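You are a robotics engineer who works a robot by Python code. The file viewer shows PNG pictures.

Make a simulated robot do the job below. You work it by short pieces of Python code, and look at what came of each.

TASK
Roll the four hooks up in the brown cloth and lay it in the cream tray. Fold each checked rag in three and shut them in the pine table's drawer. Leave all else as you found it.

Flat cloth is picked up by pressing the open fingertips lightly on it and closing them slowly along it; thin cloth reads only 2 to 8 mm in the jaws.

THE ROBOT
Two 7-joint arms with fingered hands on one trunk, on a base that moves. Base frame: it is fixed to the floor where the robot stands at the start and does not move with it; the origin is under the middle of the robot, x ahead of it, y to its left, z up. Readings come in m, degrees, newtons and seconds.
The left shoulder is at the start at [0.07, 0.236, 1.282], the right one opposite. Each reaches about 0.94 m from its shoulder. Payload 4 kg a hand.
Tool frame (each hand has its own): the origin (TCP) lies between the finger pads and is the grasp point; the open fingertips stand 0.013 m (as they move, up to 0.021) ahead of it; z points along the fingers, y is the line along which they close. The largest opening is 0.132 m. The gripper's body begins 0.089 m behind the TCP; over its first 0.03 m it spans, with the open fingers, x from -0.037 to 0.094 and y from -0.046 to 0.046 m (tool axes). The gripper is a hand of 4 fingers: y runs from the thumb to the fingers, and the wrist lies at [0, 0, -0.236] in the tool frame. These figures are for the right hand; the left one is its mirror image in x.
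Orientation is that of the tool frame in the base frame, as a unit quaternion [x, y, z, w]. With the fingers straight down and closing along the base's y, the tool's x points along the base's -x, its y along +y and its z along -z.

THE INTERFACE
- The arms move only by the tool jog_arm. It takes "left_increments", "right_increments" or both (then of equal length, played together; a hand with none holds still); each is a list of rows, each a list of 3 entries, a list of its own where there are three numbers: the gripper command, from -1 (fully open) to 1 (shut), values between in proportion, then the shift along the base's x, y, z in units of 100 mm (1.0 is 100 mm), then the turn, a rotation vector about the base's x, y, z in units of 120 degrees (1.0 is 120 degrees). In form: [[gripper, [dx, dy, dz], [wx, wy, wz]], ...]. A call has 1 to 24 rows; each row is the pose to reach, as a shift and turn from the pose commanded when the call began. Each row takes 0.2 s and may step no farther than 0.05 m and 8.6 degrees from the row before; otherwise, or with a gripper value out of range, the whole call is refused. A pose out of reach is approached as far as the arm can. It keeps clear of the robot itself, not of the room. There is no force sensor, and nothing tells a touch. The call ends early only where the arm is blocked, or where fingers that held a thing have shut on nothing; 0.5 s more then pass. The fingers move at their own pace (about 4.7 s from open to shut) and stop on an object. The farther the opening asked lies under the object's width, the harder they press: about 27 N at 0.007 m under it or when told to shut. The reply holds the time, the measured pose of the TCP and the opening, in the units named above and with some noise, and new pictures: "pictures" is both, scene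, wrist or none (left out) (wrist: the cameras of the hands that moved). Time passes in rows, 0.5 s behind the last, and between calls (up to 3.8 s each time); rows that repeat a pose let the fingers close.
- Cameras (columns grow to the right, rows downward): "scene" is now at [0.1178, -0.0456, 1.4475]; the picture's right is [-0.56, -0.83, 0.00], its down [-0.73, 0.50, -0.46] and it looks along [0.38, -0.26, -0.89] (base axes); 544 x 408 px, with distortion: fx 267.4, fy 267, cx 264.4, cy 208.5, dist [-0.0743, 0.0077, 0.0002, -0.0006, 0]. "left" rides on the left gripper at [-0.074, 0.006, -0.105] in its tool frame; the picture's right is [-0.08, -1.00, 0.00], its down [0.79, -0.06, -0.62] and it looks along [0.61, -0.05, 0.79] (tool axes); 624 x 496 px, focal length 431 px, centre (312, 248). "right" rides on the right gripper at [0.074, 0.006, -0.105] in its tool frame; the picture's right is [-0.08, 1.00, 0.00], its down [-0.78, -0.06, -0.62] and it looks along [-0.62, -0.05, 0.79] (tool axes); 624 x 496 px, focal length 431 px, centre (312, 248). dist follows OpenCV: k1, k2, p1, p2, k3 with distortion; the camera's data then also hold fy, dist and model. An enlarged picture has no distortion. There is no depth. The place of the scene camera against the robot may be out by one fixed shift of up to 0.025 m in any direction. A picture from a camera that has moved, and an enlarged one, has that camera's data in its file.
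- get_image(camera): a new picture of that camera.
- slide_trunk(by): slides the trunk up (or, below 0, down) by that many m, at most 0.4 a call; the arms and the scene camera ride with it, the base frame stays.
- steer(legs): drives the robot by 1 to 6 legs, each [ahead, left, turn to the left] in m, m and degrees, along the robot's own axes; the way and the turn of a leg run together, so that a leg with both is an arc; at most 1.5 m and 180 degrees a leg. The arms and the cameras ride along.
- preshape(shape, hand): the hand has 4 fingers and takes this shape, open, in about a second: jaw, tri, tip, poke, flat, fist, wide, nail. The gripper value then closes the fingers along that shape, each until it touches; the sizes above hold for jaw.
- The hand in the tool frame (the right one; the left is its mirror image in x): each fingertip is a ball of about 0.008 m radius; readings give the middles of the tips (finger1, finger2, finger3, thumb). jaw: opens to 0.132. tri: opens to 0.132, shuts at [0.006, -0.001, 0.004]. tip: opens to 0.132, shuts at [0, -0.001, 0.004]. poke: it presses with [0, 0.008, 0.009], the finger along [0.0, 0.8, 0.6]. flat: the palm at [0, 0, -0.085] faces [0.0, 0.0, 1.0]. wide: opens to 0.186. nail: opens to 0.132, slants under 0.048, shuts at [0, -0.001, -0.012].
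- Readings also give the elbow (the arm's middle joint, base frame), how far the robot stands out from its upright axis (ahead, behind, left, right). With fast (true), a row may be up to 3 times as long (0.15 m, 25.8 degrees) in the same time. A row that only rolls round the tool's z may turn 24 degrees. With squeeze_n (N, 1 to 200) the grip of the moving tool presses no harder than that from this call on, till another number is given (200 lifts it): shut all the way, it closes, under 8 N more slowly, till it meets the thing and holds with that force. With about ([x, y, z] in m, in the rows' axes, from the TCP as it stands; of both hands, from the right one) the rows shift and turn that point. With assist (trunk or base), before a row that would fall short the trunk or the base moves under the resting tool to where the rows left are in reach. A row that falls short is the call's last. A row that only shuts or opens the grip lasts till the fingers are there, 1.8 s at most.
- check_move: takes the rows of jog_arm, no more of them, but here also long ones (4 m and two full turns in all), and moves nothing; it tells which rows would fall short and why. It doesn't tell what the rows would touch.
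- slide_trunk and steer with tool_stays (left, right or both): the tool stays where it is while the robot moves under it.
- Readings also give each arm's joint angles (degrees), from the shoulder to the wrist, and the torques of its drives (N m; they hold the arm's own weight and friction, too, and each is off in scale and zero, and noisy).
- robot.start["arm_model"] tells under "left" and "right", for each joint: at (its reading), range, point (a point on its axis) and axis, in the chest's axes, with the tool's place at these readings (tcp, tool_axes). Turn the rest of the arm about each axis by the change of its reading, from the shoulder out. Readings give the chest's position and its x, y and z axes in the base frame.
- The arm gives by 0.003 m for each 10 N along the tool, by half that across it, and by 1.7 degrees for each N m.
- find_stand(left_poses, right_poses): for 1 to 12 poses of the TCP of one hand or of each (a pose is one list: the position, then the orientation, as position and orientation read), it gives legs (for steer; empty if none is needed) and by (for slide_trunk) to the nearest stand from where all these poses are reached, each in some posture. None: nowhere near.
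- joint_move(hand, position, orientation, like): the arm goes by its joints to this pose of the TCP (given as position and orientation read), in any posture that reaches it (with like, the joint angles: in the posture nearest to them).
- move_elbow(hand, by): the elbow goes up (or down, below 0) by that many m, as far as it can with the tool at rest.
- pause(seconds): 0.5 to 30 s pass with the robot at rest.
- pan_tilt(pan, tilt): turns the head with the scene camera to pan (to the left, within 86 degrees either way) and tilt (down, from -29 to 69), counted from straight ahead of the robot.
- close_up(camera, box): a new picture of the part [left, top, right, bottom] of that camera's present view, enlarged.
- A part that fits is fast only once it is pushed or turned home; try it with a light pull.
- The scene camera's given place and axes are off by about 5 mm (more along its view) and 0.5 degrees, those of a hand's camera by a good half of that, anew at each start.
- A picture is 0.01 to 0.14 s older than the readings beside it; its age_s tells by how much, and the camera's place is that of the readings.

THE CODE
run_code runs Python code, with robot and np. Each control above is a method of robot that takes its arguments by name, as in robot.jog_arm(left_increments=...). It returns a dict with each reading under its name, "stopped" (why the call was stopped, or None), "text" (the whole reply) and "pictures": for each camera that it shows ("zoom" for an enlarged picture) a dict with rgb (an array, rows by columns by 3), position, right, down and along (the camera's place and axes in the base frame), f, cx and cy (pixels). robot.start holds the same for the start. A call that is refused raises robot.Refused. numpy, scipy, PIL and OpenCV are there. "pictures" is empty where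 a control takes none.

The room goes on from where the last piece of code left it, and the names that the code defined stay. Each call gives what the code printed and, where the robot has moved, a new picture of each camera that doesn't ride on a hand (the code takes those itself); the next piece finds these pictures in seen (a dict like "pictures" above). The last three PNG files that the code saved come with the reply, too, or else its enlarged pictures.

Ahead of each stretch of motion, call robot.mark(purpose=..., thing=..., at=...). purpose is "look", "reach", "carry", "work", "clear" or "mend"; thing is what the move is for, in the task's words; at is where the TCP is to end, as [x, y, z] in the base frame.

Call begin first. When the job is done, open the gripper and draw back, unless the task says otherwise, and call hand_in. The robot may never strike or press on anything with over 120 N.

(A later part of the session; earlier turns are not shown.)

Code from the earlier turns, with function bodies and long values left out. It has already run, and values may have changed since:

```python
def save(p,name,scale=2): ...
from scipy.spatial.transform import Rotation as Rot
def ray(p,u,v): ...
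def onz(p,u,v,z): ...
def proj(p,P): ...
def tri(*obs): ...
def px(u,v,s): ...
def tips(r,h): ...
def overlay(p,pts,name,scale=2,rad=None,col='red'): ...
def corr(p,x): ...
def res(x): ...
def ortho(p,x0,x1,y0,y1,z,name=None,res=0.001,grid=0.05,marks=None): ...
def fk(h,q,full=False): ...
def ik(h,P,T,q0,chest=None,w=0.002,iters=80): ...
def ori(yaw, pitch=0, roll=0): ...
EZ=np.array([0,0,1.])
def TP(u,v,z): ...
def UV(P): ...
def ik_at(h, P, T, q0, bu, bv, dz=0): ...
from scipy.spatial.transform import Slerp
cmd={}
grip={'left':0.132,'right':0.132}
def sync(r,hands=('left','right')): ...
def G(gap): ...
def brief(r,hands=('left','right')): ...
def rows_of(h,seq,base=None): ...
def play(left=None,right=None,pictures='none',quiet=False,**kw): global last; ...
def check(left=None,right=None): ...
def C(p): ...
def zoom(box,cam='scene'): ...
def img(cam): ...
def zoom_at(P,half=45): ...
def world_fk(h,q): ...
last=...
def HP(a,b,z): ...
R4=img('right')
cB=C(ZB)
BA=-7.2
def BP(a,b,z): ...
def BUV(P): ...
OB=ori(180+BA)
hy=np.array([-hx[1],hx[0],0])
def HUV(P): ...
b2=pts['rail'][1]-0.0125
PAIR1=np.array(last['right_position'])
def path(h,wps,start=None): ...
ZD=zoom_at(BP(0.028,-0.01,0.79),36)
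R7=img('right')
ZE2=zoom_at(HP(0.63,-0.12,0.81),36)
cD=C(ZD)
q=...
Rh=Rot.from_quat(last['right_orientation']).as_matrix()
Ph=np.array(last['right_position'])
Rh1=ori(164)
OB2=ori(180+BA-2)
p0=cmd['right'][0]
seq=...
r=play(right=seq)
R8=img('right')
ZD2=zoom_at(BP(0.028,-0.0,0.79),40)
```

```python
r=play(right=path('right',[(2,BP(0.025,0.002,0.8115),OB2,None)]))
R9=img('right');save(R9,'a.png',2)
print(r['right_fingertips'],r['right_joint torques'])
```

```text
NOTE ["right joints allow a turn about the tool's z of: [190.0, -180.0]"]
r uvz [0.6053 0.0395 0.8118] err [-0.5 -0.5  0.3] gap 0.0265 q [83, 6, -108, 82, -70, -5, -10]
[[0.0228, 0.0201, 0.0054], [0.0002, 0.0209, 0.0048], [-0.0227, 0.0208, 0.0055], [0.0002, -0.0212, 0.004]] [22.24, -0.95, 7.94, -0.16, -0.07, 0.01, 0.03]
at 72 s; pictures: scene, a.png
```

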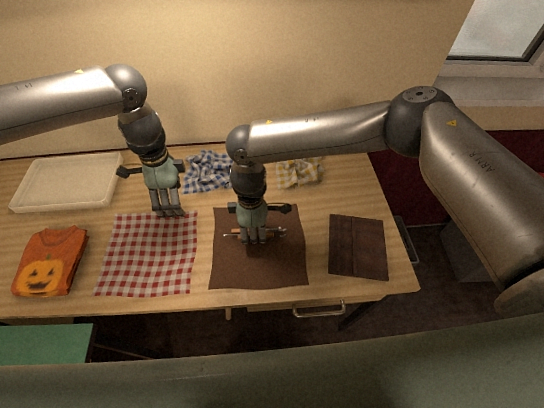

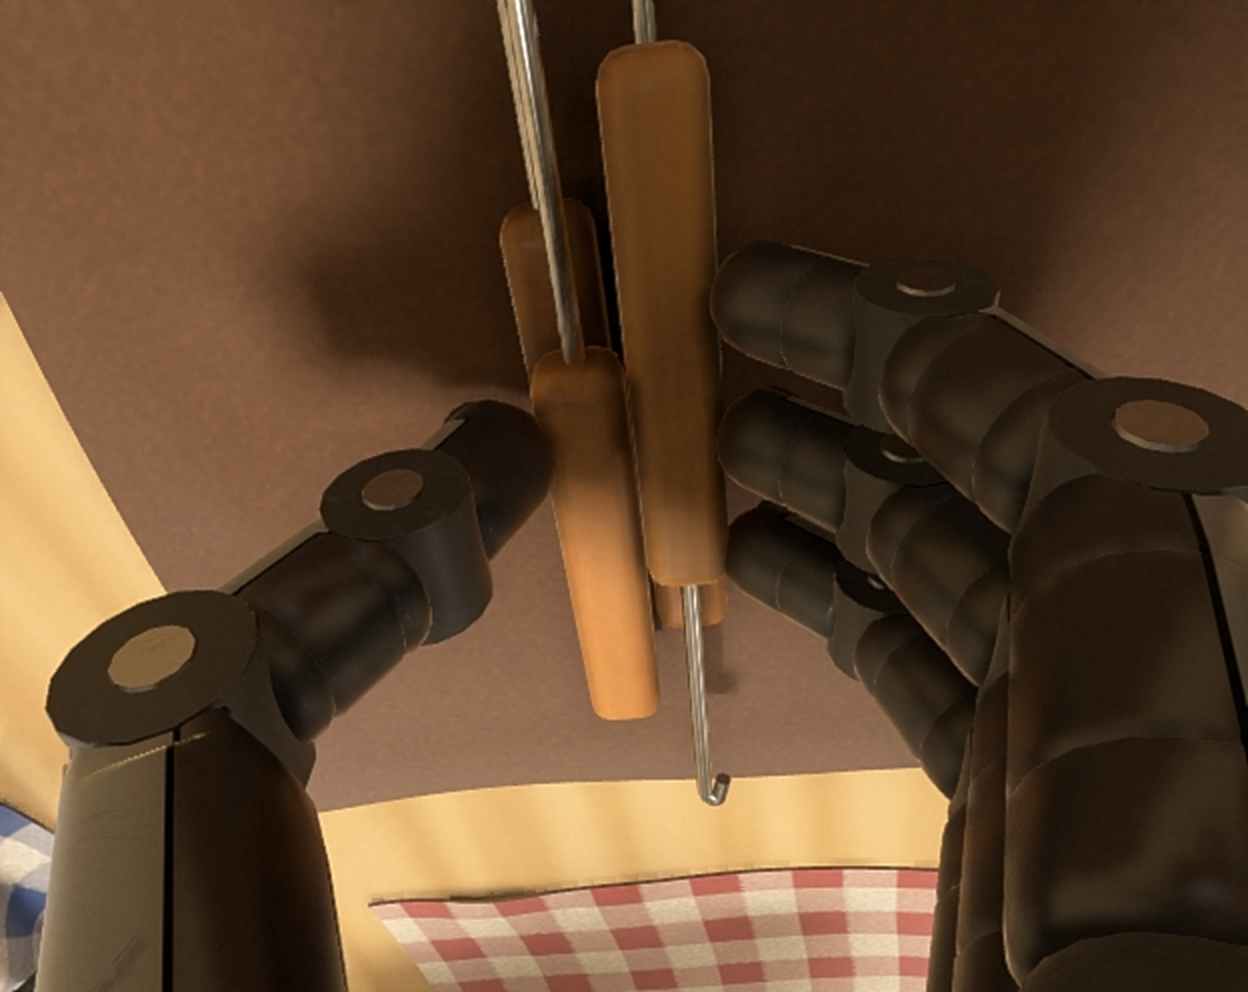

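```python
robot.mark(purpose='clear',thing='the two far hooks',at=list(cmd['right'][0]+EZ*0.03))
p0=cmd['right'][0].copy()
r=play(right=path('right',[(3,None,None,0.038)]),quiet=True)
robot.mark(purpose='reach',thing='the far edge of the brown cloth',at=list(BP(0.097,-0.08,0.7935)))
sR=path('right',[(3,p0+EZ*0.026,None,0.038),(6,BP(0.092,-0.07,0.836),OB,0.033),(4,BP(0.097,-0.08,0.803),OB,0.033)])
sL=path('left',[(9,BP(0.092,0.10,0.845),OB,0.033),(4,BP(0.097,0.08,0.805),OB,0.033)])
r=play(left=sL,right=sR,squeeze_n=200)
print(r['left_joint torques'],r['right_joint torques']);print(r['left_fingertips'],r['right_fingertips'])
La=img('left');Ra=img('right')
overlay(La,tips(last,'left'),'a.png',1.5,0.008);overlay(Ra,tips(last,'right'),'b.png',1.5,0.008)
ZF=zoom_at(BP(0.05,0,0.79),70);save(ZF,'c.png',2.5)
```

```text
NOTE ["right joints allow a turn about the tool's z of: [190.0, -180.0]"]
NOTE ["left joints allow a turn about the tool's z of: [160.0, -210.0]", "right joints allow a turn about the tool's z of: [210.0, -160.0]"]
l uvz [0.6805 0.1153 0.805 ] err [ 0.5 -0.8  0. ] gap 0.0325 q [84, 14, -112, 73, -66, 0, -31]
r uvz [ 0.6752 -0.0454  0.803 ] err [-0.4 -1.4  0. ] gap 0.0328 q [84, 13, -112, 73, -66, 0, -26]
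[20.76, 0.15, 7.79, -0.05, -0.3, -0.14, -0.09] [25.17, 0.06, 8.1, -0.62, -0.07, 0.02, -0.01]
[[-0.0226, 0.0255, 0.0055], [-0.0008, 0.0251, 0.0047], [0.023, 0.0251, 0.0051], [-0.0003, -0.0263, 0.0045]] [[0.023, 0.0247, 0.0056], [-0.0003, 0.0249, 0.005], [-0.0234, 0.0235, 0.0051], [0.0002, -0.026, 0.0039]]
at 78 s; pictures: scene, a.png, b.png, c.png
```

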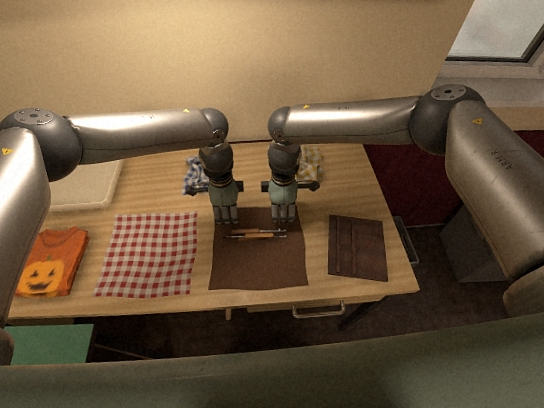

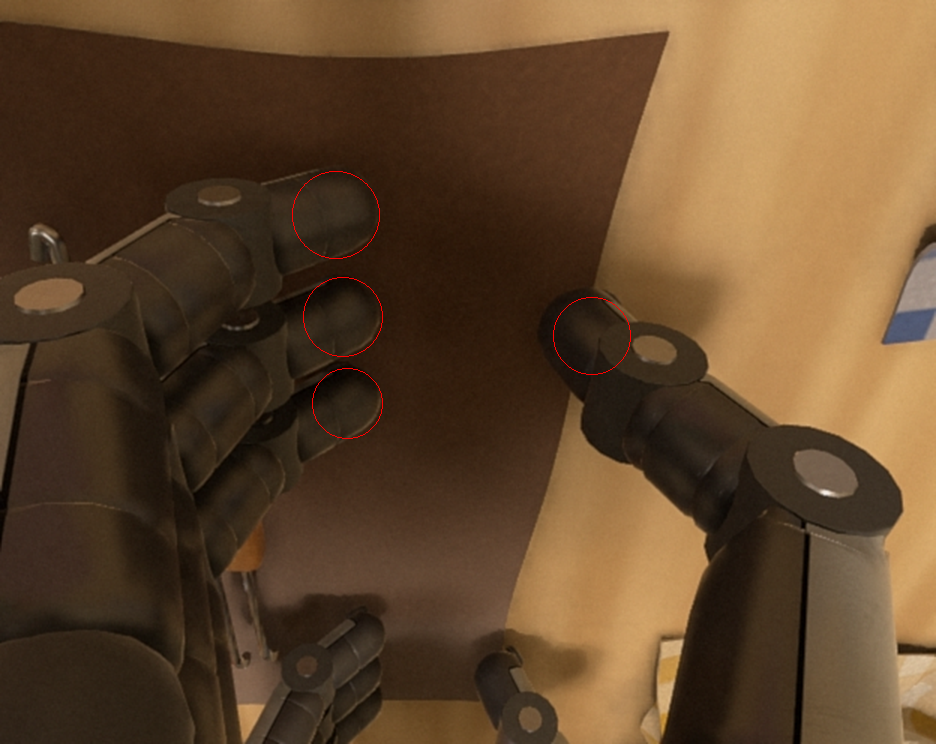

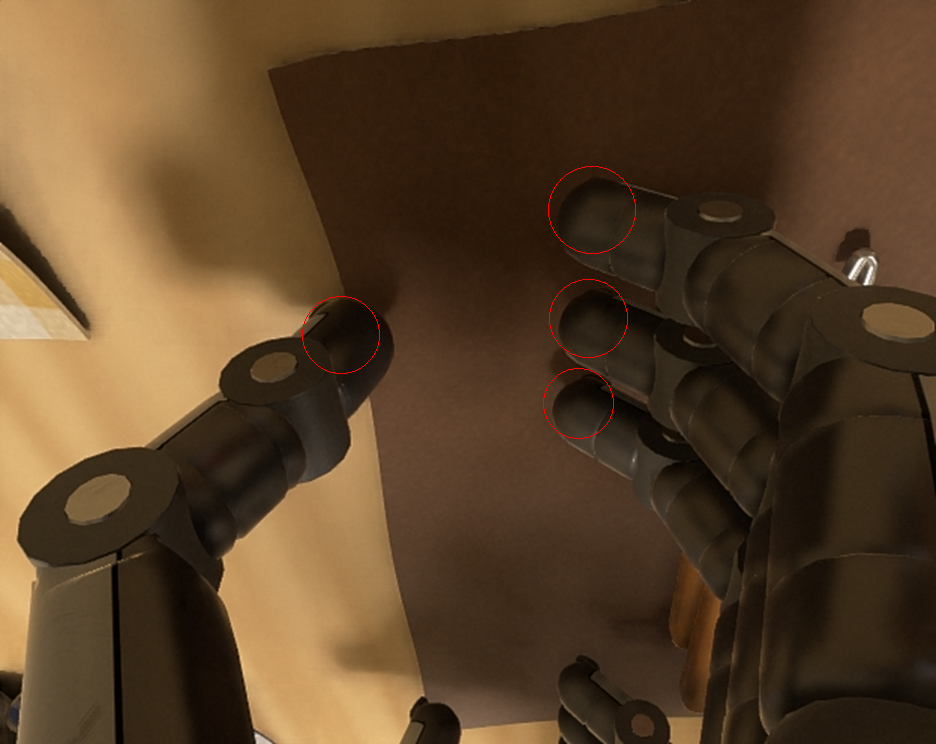

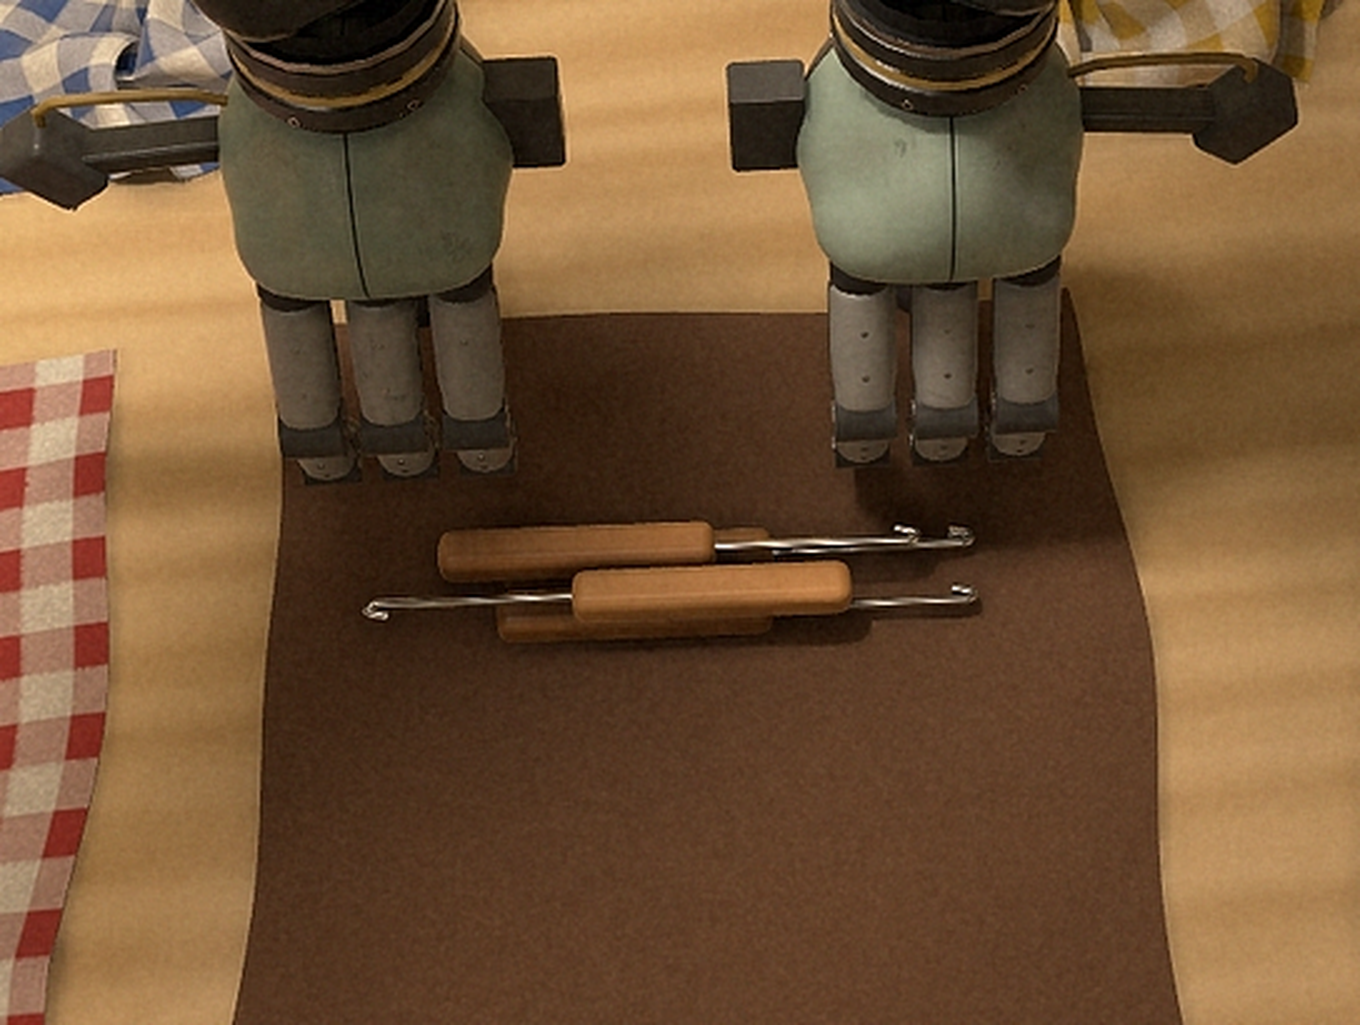

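```python
print('FL',tri((La,*px(668,32,1.5)),(cB,*px(210,126,2.5))))
print('FR',tri((Ra,*px(269,68,1.5)),(cB,*px(1038,92,2.5))))
print('FR',tri((La,*px(500,702,1.5)),(Ra,*px(269,68,1.5))), 'FL',tri((Ra,*px(424,730,1.5)),(La,*px(668,32,1.5))))
for z in(0.778,0.782,0.786):
    print(z,'L',BUV(onz(La,*px(668,32,1.5),z)),BUV(onz(La,*px(598,282,1.5),z)),BUV(onz(La,*px(565,400,1.5),z)),BUV(onz(La,*px(440,701,1.5),z)))
    print(z,'R',BUV(onz(Ra,*px(269,68,1.5),z)),BUV(onz(Ra,*px(340,280,1.5),z)),BUV(onz(Ra,*px(375,420,1.5),z)),BUV(onz(Ra,*px(500,724,1.5),z)))
print([BUV(t) for t in tips(last,'left')],[BUV(t) for t in tips(last,'right')])
```

```text
FL (array([0.7276, 0.0975, 0.7841]), [0.0016, 0.0016])
FR (array([ 0.6931, -0.1628,  0.7844]), [0.0008, 0.0008])
FR (array([ 0.6943, -0.1624,  0.7784]), [0.0001, 0.0001]) FL (array([0.7289, 0.0983, 0.7835]), [0.002, 0.002])
0.778 L [0.1309 0.1332 0.778 ] [0.129  0.0799 0.778 ] [0.1277 0.0431 0.778 ] [ 0.1038 -0.1309  0.778 ]
0.778 R [ 0.13   -0.1289  0.778 ] [ 0.126  -0.0831  0.778 ] [ 0.1253 -0.0394  0.778 ] [0.101  0.1452 0.778 ]
0.782 L [0.1297 0.1338 0.782 ] [0.1278 0.0821 0.782 ] [0.1266 0.0464 0.782 ] [ 0.1034 -0.1224  0.782 ]
0.782 R [ 0.1288 -0.1297  0.782 ] [ 0.1249 -0.0853  0.782 ] [ 0.1243 -0.043   0.782 ] [0.1007 0.136  0.782 ]
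0.786 L [0.1285 0.1345 0.786 ] [0.1267 0.0843 0.786 ] [0.1255 0.0498 0.786 ] [ 0.103  -0.1138  0.786 ]
0.786 R [ 0.1276 -0.1305  0.786 ] [ 0.1238 -0.0875  0.786 ] [ 0.1232 -0.0465  0.786 ] [0.1004 0.1269 0.786 ]
[array([0.072 , 0.1017, 0.7994]), array([0.0725, 0.0799, 0.8002]), array([0.0727, 0.0561, 0.7998]), array([0.1239, 0.0798, 0.8006])] [array([ 0.0719, -0.1044,  0.7976]), array([ 0.0718, -0.0811,  0.7981]), array([ 0.0734, -0.058 ,  0.7979]), array([ 0.1227, -0.0819,  0.799 ])]
at 78 s; pictures: none, as the robot has not moved
```

```python
def feel(r,hands=('left','right')):
    for h in hands: print(h[0],'tq',r[h+'_joint torques'],'tips',np.round(np.array(r[h+'_fingertips'])[:,1:]*1000,1).tolist())
sL=path('left',[(4,BP(0.0955,0.08,0.7925),OB,0.033)]);sR=path('right',[(4,BP(0.0945,-0.079,0.7925),OB,0.033)])
r=play(left=sL,right=sR);feel(r)
Lb=img('left');Rb=img('right');save(Lb,'a.png',1.5);save(Rb,'b.png',1.5)
```

```text
NOTE ["left joints allow a turn about the tool's z of: [160.0, -210.0]", "right joints allow a turn about the tool's z of: [210.0, -160.0]"]
l uvz [0.6784 0.1159 0.7932] err [ 0.  -0.2  0.7] gap 0.0325 q [83, 13, -112, 72, -65, 0, -31]
r uvz [ 0.6741 -0.0447  0.7967] err [ 0.9 -1.9  4.2] gap 0.0335 q [83, 13, -112, 73, -65, 0, -27]
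l tq [21.03, 1.0, 7.58, 0.44, -0.19, -0.22, -0.08] tips [[25.5, 5.5], [25.1, 4.7], [25.1, 5.1], [-26.3, 4.5]]
r tq [20.52, -0.54, 5.98, -0.39, 0.2, 0.26, -0.03] tips [[24.7, 5.6], [24.9, 5.0], [23.5, 5.1], [-26.0, 3.9]]
at 79 s; pictures: scene, a.png, b.png
```

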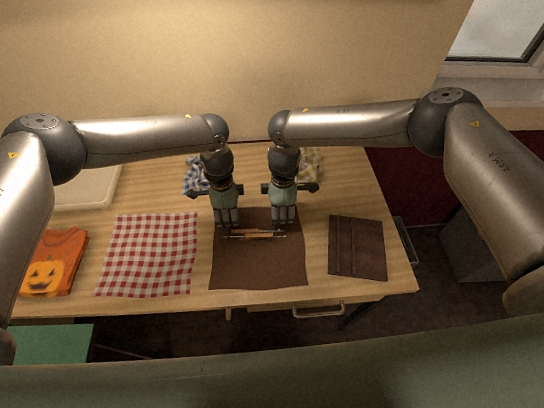

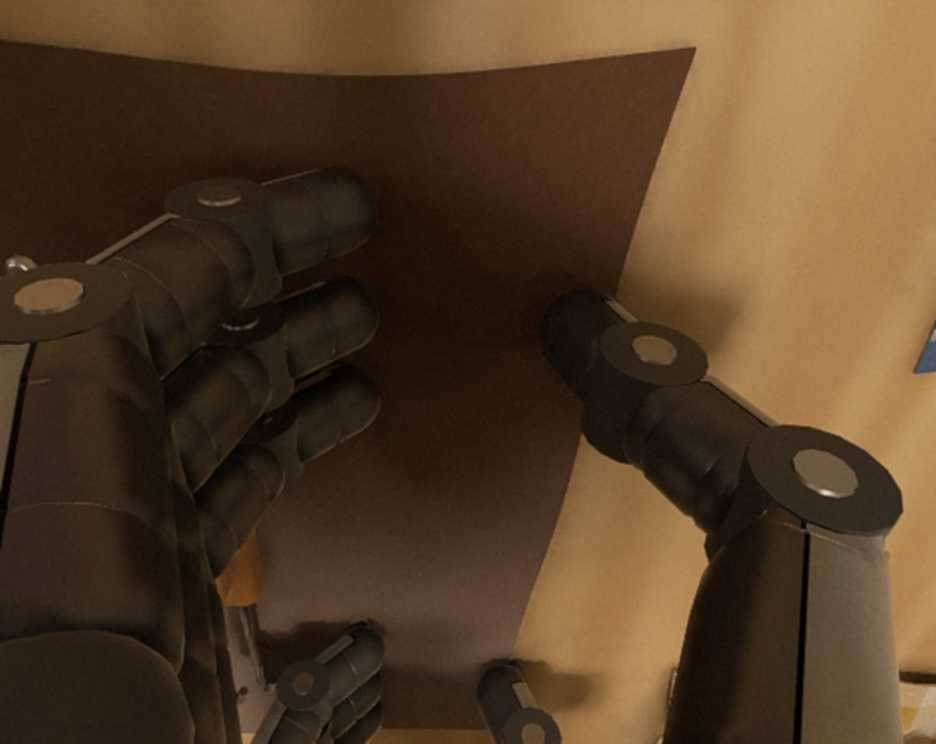

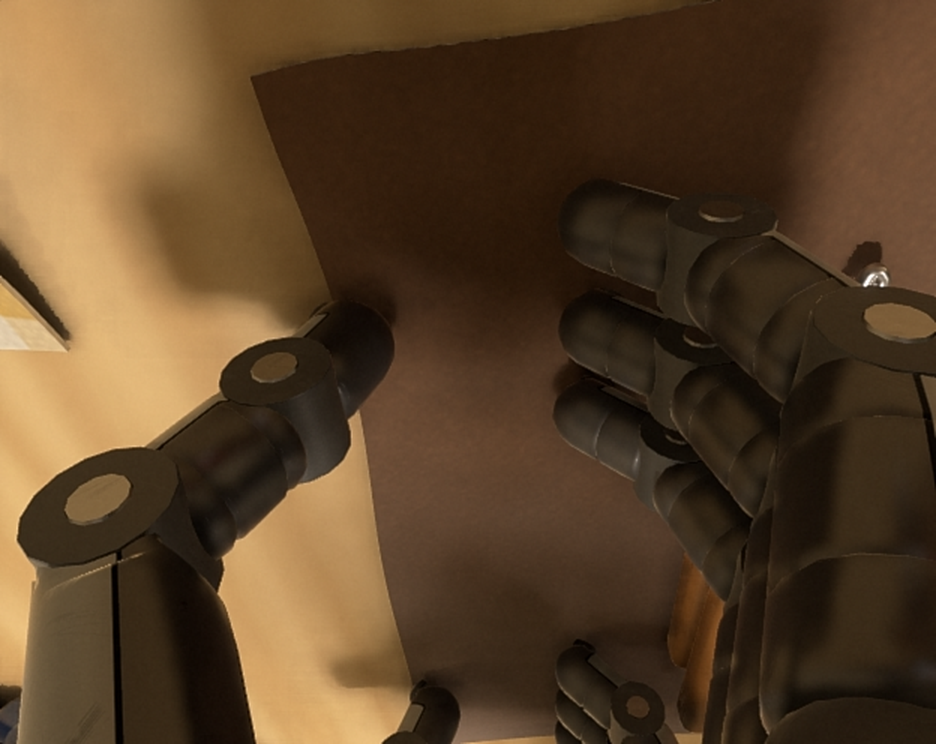

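```python
robot.mark(purpose='work',thing='the far edge of the brown cloth',at=list(BP(0.08,-0.079,0.794)))
OBp=ori(180+BA,-2.5)
sL=path('left',[(2,BP(0.0955,0.08,0.7905),OBp,0.033)]);sR=path('right',[(2,BP(0.0945,-0.079,0.7945),OBp,0.033)])
r=play(left=sL,right=sR);feel(r)
```

```text
NOTE ["left joints allow a turn about the tool's z of: [160.0, -220.0]", "right joints allow a turn about the tool's z of: [210.0, -160.0]"]
l uvz [0.6794 0.1151 0.7926] err [ 0.9 -1.   2.1] gap 0.0333 q [82, 12, -112, 68, -66, 4, -33]
r uvz [ 0.6738 -0.0445  0.7974] err [ 0.6 -1.6  2.9] gap 0.0338 q [83, 12, -112, 70, -67, 3, -28]
l tq [19.06, 0.41, 6.31, 0.66, -0.33, 0.1, -0.11] tips [[25.5, 5.5], [25.1, 4.7], [25.1, 5.1], [-24.9, 4.0]]
r tq [20.79, -0.84, 6.98, -0.02, 0.1, 0.5, -0.01] tips [[24.7, 5.6], [23.7, 6.4], [25.6, 5.2], [-25.6, 3.1]]
at 80 s; pictures: scene
```

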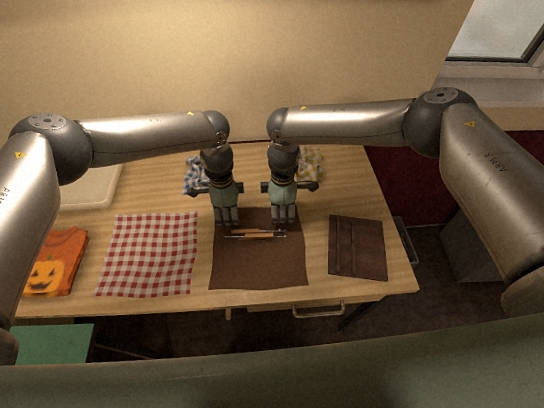

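```python
ZK={'left':0.7930,'right':0.7975}   # TCP height at which the tips touch one layer of cloth
def lin(h,n,p=None,R=None,g=None,start=None):
    P0,R0_,g0=(cmd[h][0],cmd[h][1],grip[h]) if start is None else start
    p=P0 if p is None else np.array(p);R=R0_ if R is None else R;g=g0 if g is None else g
    Rr=Slerp([0,1],Rot.from_matrix([R0_,R]))
    return [(P0+(p-P0)*s,Rr(s).as_matrix(),g0+(g-g0)*s) for s in np.arange(1,n+1)/n]
sL=lin('left',8,BP(0.0805,0.08,0.791),None,0.0);sR=lin('right',8,BP(0.0795,-0.079,0.7955),None,0.0)
sL+=[sL[-1]]*2;sR+=[sR[-1]]*2
r=play(left=sL,right=sR);feel(r)
Lc=img('left');Rc=img('right');save(Lc,'a.png',1.5);save(Rc,'b.png',1.5)
ZF=zoom_at(BP(0.05,0,0.79),70);save(ZF,'c.png',2.5)
```

```text
NOTE ["left joints allow a turn about the tool's z of: [160.0, -210.0]", "right joints allow a turn about the tool's z of: [210.0, -160.0]"]
l uvz [0.6647 0.1151 0.7937] err [ 1.2 -1.4  2.7] gap 0.0 q [82, 14, -112, 72, -66, 2, -31]
r uvz [ 0.6583 -0.0433  0.7973] err [ 0.2 -0.8  1.8] gap 0.0013 q [83, 13, -111, 74, -67, 1, -26]
l tq [18.48, 0.3, 5.77, 0.08, -0.41, -0.01, -0.15] tips [[0.0, 5.7], [6.5, 7.3], [-0.2, 5.0], [-6.0, 4.3]]
r tq [22.29, 0.29, 6.48, -0.35, -0.29, 0.28, -0.03] tips [[-2.6, -0.9], [14.4, 6.2], [-2.0, 0.2], [3.2, -2.8]]
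at 85 s; pictures: scene, a.png, b.png, c.png
```

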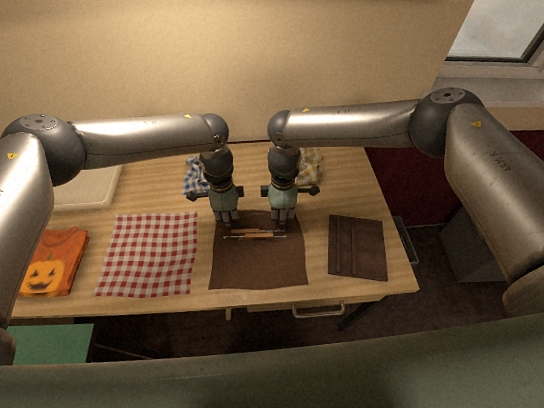

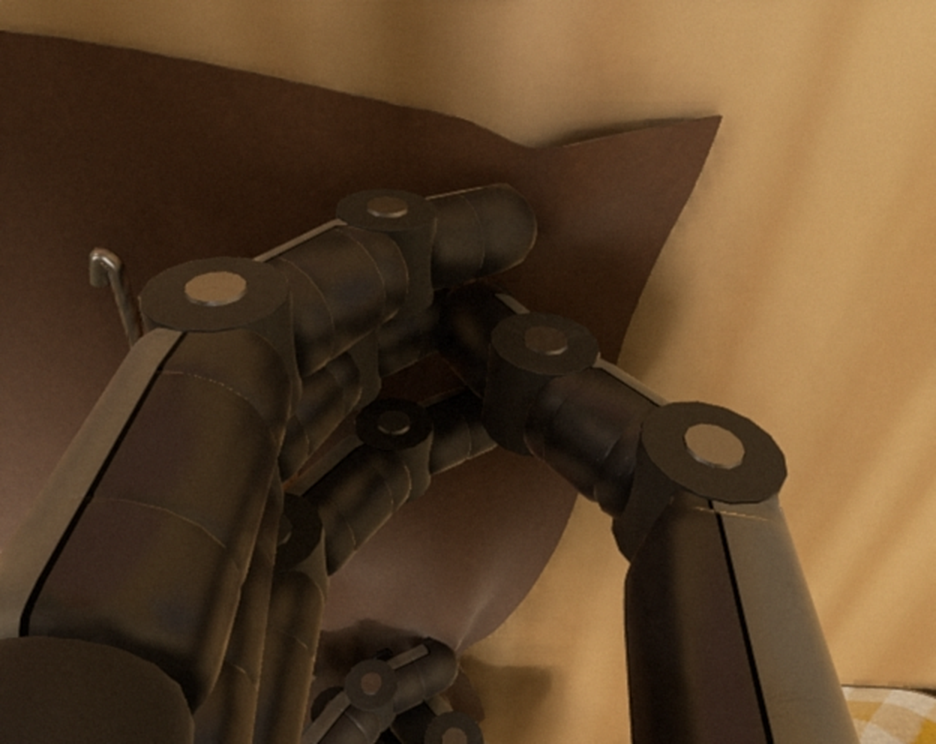

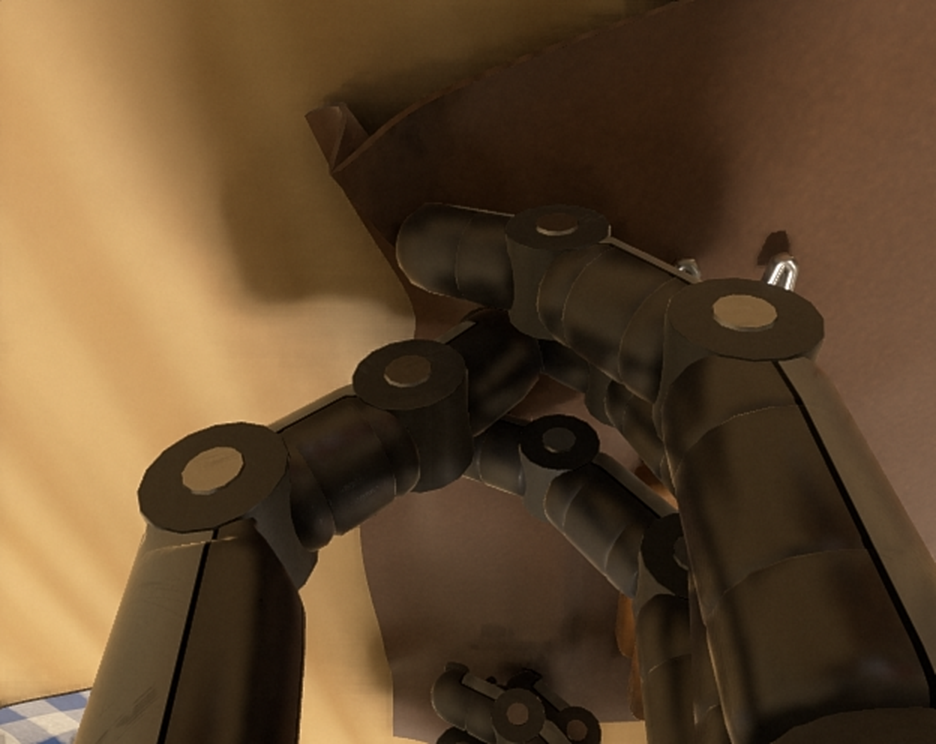

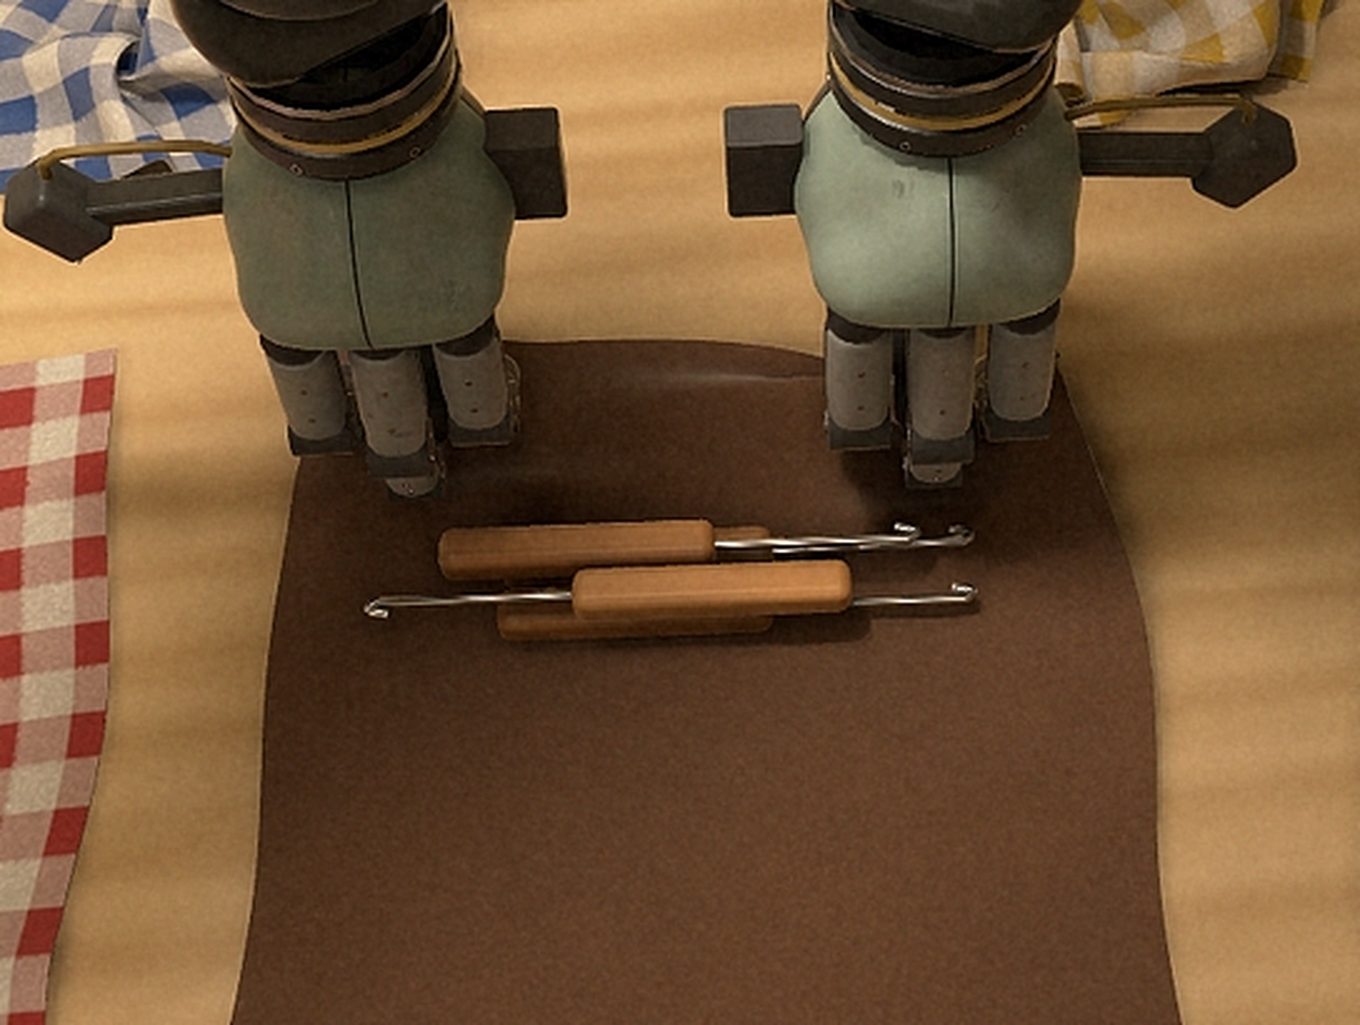

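```python
def bright(p,g=0.55):
    q=dict(p);q['rgb']=(255*(p['rgb']/255.)**g).astype(np.uint8);return q
save(bright(zoom([220,80,480,330],'left')),'a.png',2);save(bright(zoom([180,50,440,330],'right')),'b.png',2)
```

```text
at 88 s; pictures: a.png, b.png
```

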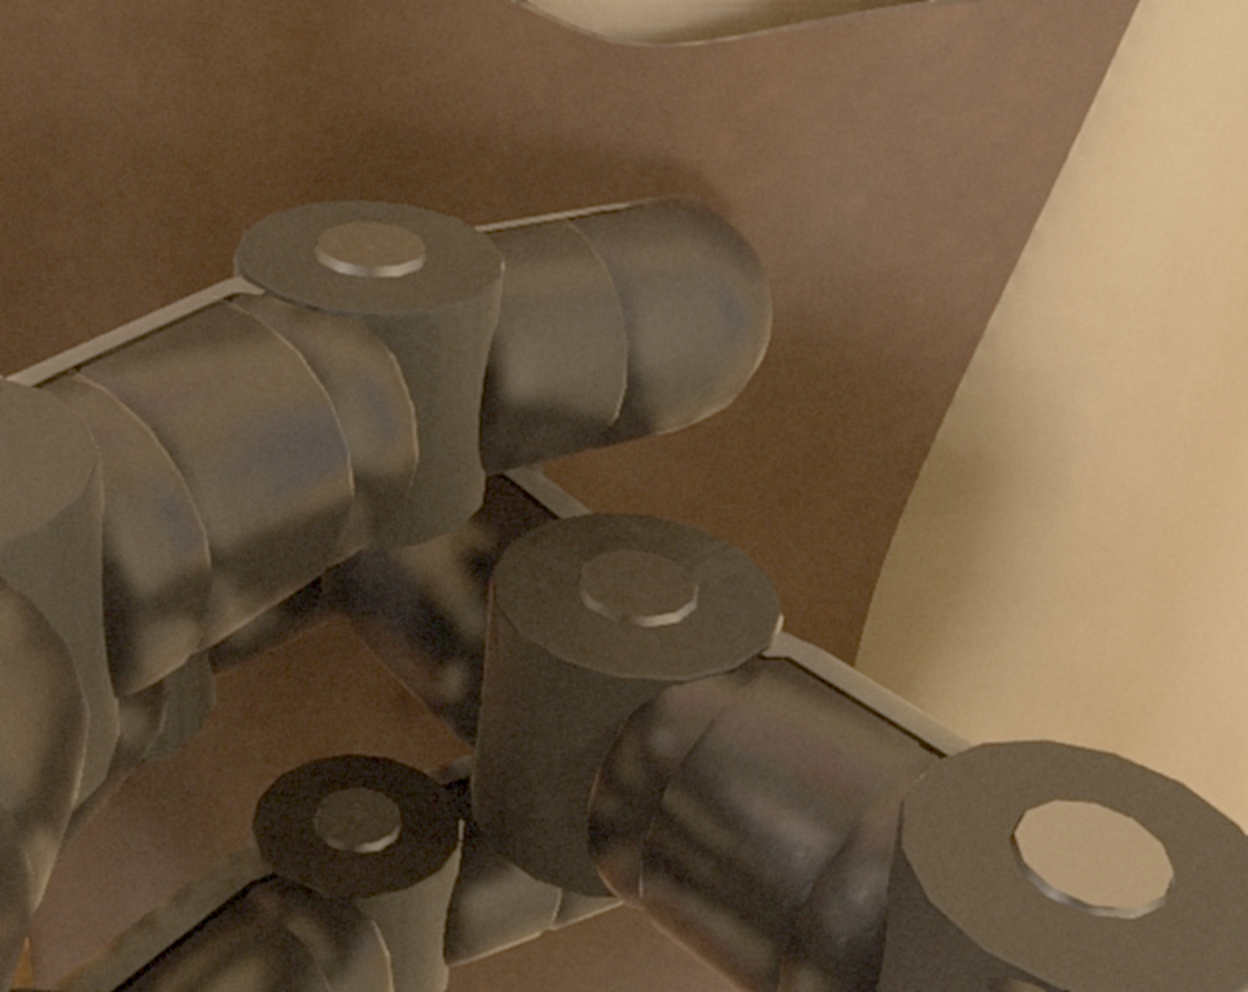

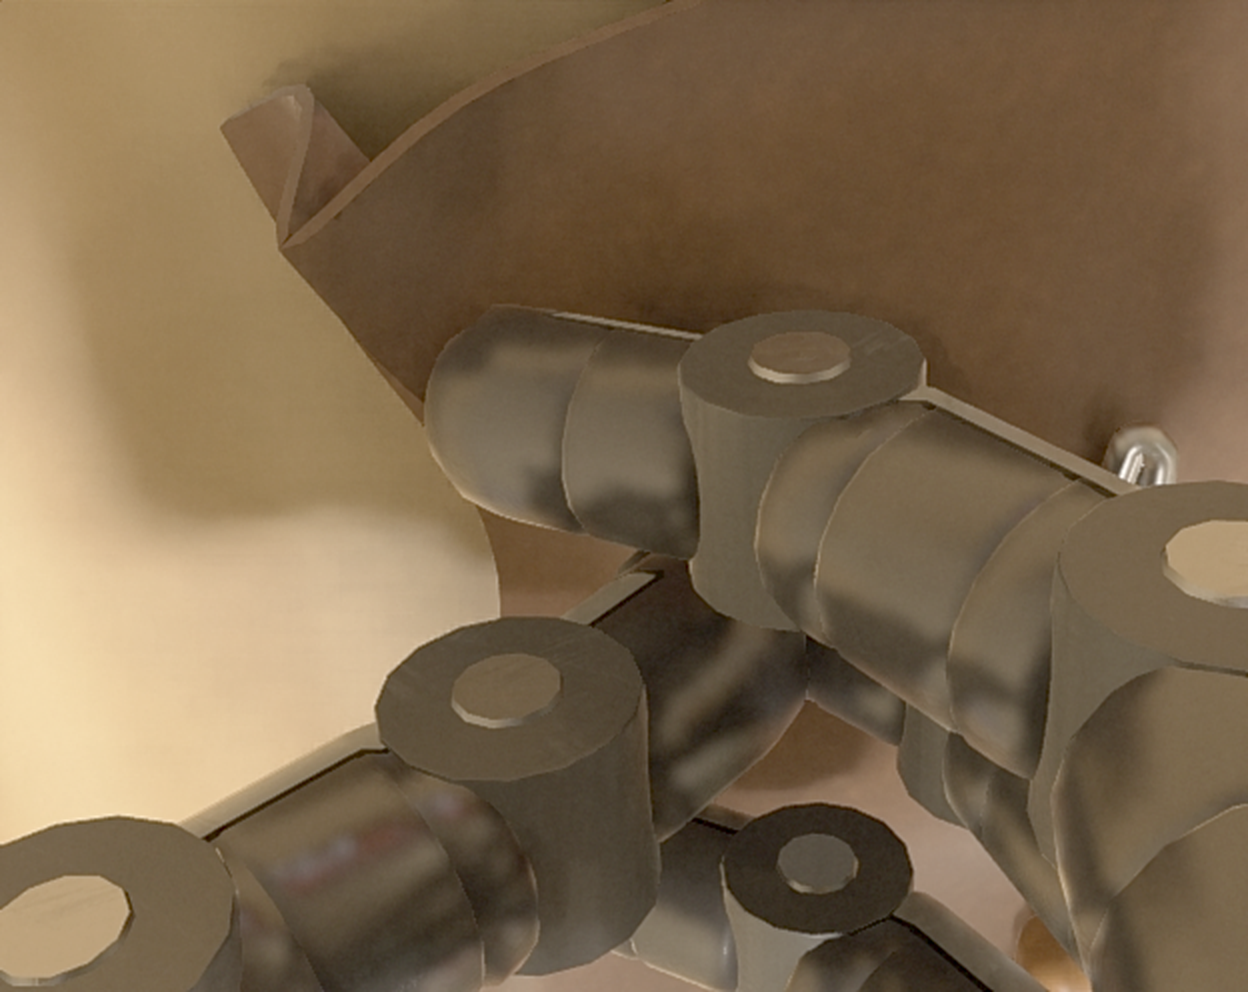

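```python
sL=path('left',[(5,BP(0.074,0.08,0.818),OB,None)]);sR=path('right',[(5,BP(0.073,-0.079,0.822),OB,None)])
r=play(left=sL,right=sR);feel(r)
Lc=img('left');Rc=img('right');save(bright(Lc,.7),'a.png',1.5);save(bright(Rc,.7),'b.png',1.5)
ZF=zoom_at(BP(0.05,0,0.79),70);save(ZF,'c.png',2.5)
```

```text
NOTE ["left joints allow a turn about the tool's z of: [160.0, -200.0]", "right joints allow a turn about the tool's z of: [200.0, -170.0]", 'stopped in row 5 (right hand): the held thing left the tool; the commanded pose is now the measured one']
l uvz [0.6573 0.1165 0.8185] err [ 0.3 -0.2  0.5] gap 0.0 q [86, 17, -112, 81, -67, -1, -26]
r uvz [ 0.6512 -0.0435  0.8223] err [-0.3 -1.1  0.3] gap 0.0 q [85, 16, -110, 82, -69, -2, -22]
STOPPED stopped in row 5 (right hand): the held thing left the tool; the commanded pose is now the measured one
l tq [20.57, 0.13, 8.08, 0.0, -0.28, -0.06, -0.17] tips [[3.8, 4.8], [8.0, 6.6], [3.8, 5.8], [-7.8, 4.2]]
r tq [24.52, -0.32, 8.42, -0.49, -0.04, 0.12, -0.01] tips [[-8.5, -0.4], [14.1, 9.2], [-8.2, 1.1], [5.2, -0.9]]
at 93 s; pictures: scene, a.png, b.png, c.png
```

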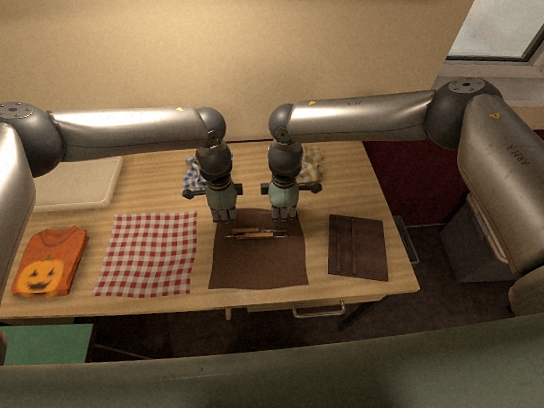

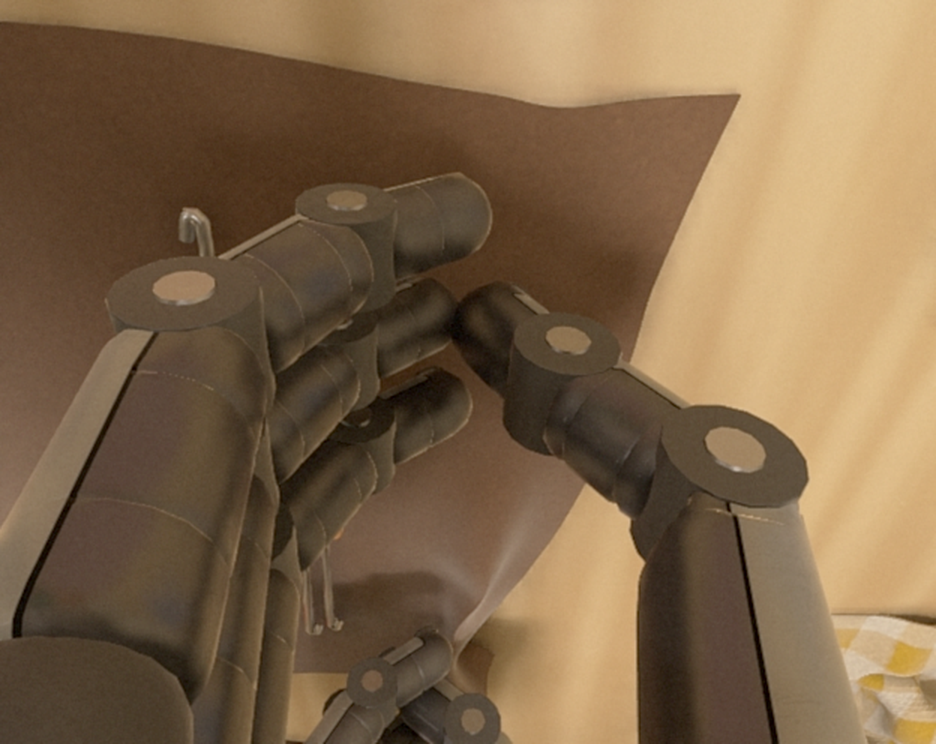

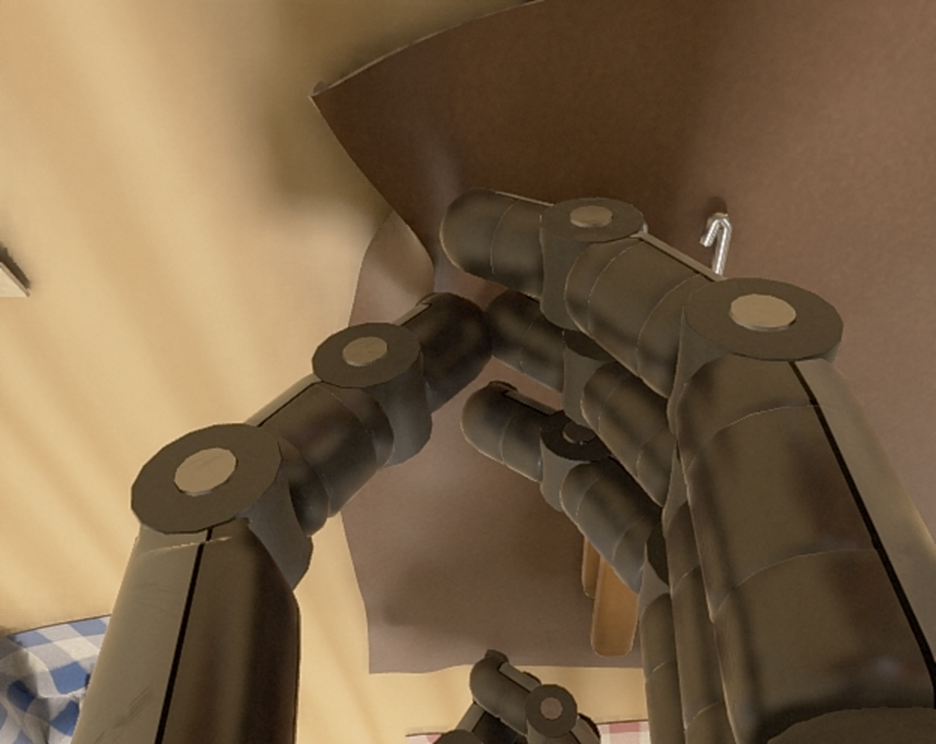

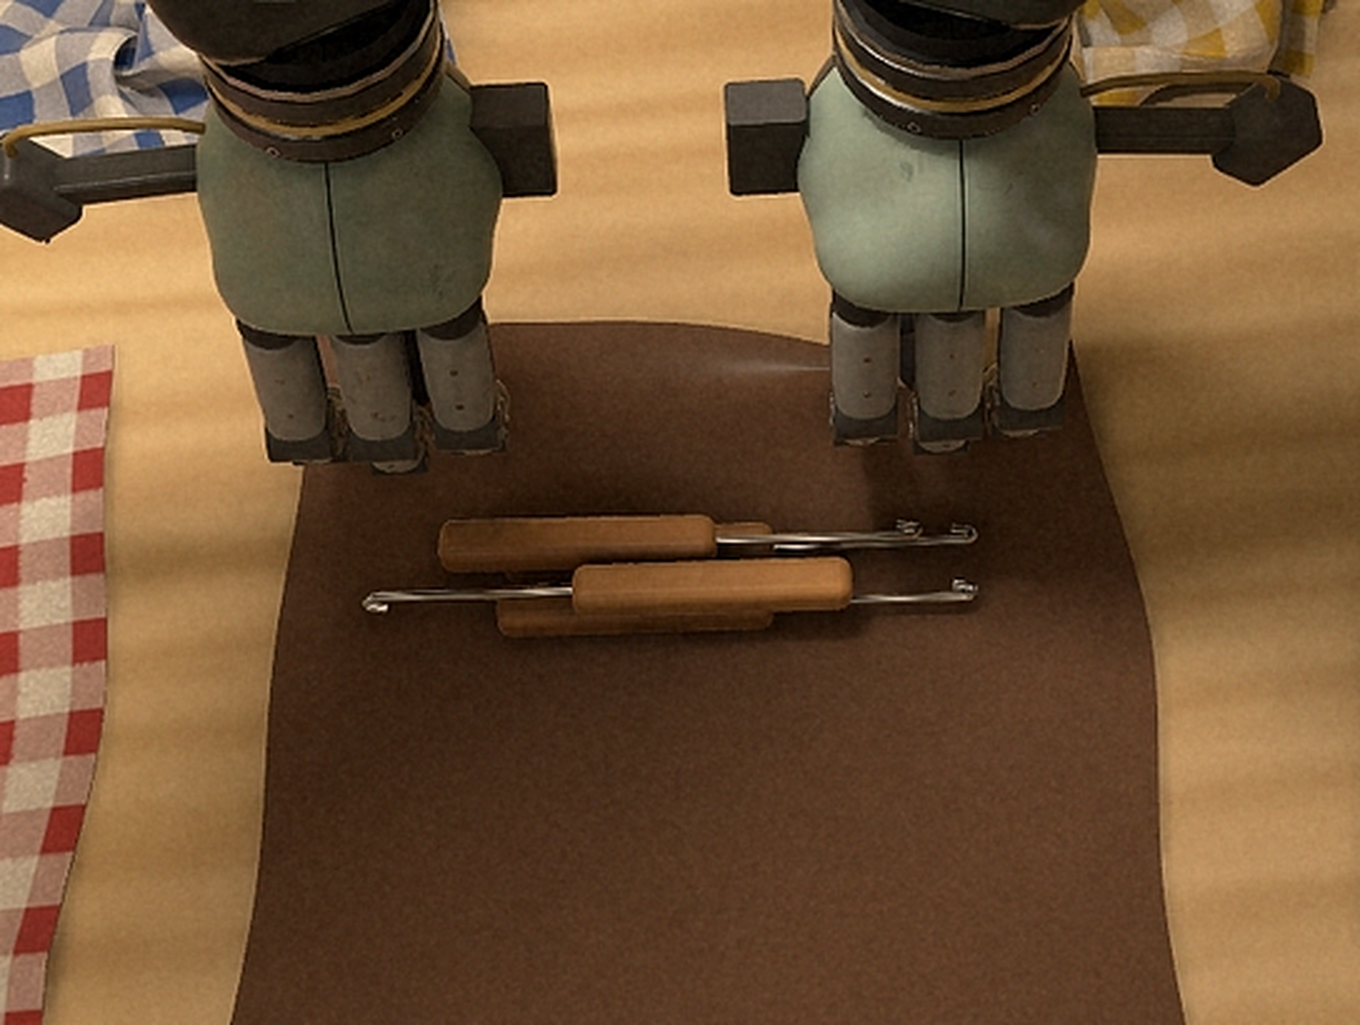

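```python
Zr=zoom([170,0,400,200],'right');save(bright(Zr),'a.png',2)
Zl=zoom([220,330,400,480],'left');save(bright(Zl),'b.png',2)
print('FL',BUV(onz(Lc,*px(740,95,1.5),0.781)),'edge',[BUV(onz(Lc,*px(u,v,1.5),0.781)) for u,v in[(690,205),(645,320),(580,490),(530,570),(560,107),(200,40)]])
print('FR',[BUV(onz(Rc,*px(u,v,1.5),0.784)) for u,v in[(313,95),(393,213),(360,270),(345,520),(370,672)]])
Zy=zoom([283,165,310,192]);save(Zy,'c.png',2)
```

```text
FL [0.1292 0.1218 0.781 ] edge [array([0.1259, 0.0969, 0.781 ]), array([0.1236, 0.0644, 0.781 ]), array([ 0.1192, -0.0031,  0.781 ]), array([ 0.1092, -0.0483,  0.781 ]), array([0.0918, 0.1161, 0.781 ]), array([0.0175, 0.1228, 0.781 ])]
FR [array([ 0.1021, -0.1186,  0.784 ]), array([ 0.0892, -0.091 ,  0.784 ]), array([ 0.0997, -0.0765,  0.784 ]), array([0.1222, 0.0188, 0.784 ]), array([0.1312, 0.1221, 0.784 ])]
at 95 s; pictures: a.png, b.png, c.png
```

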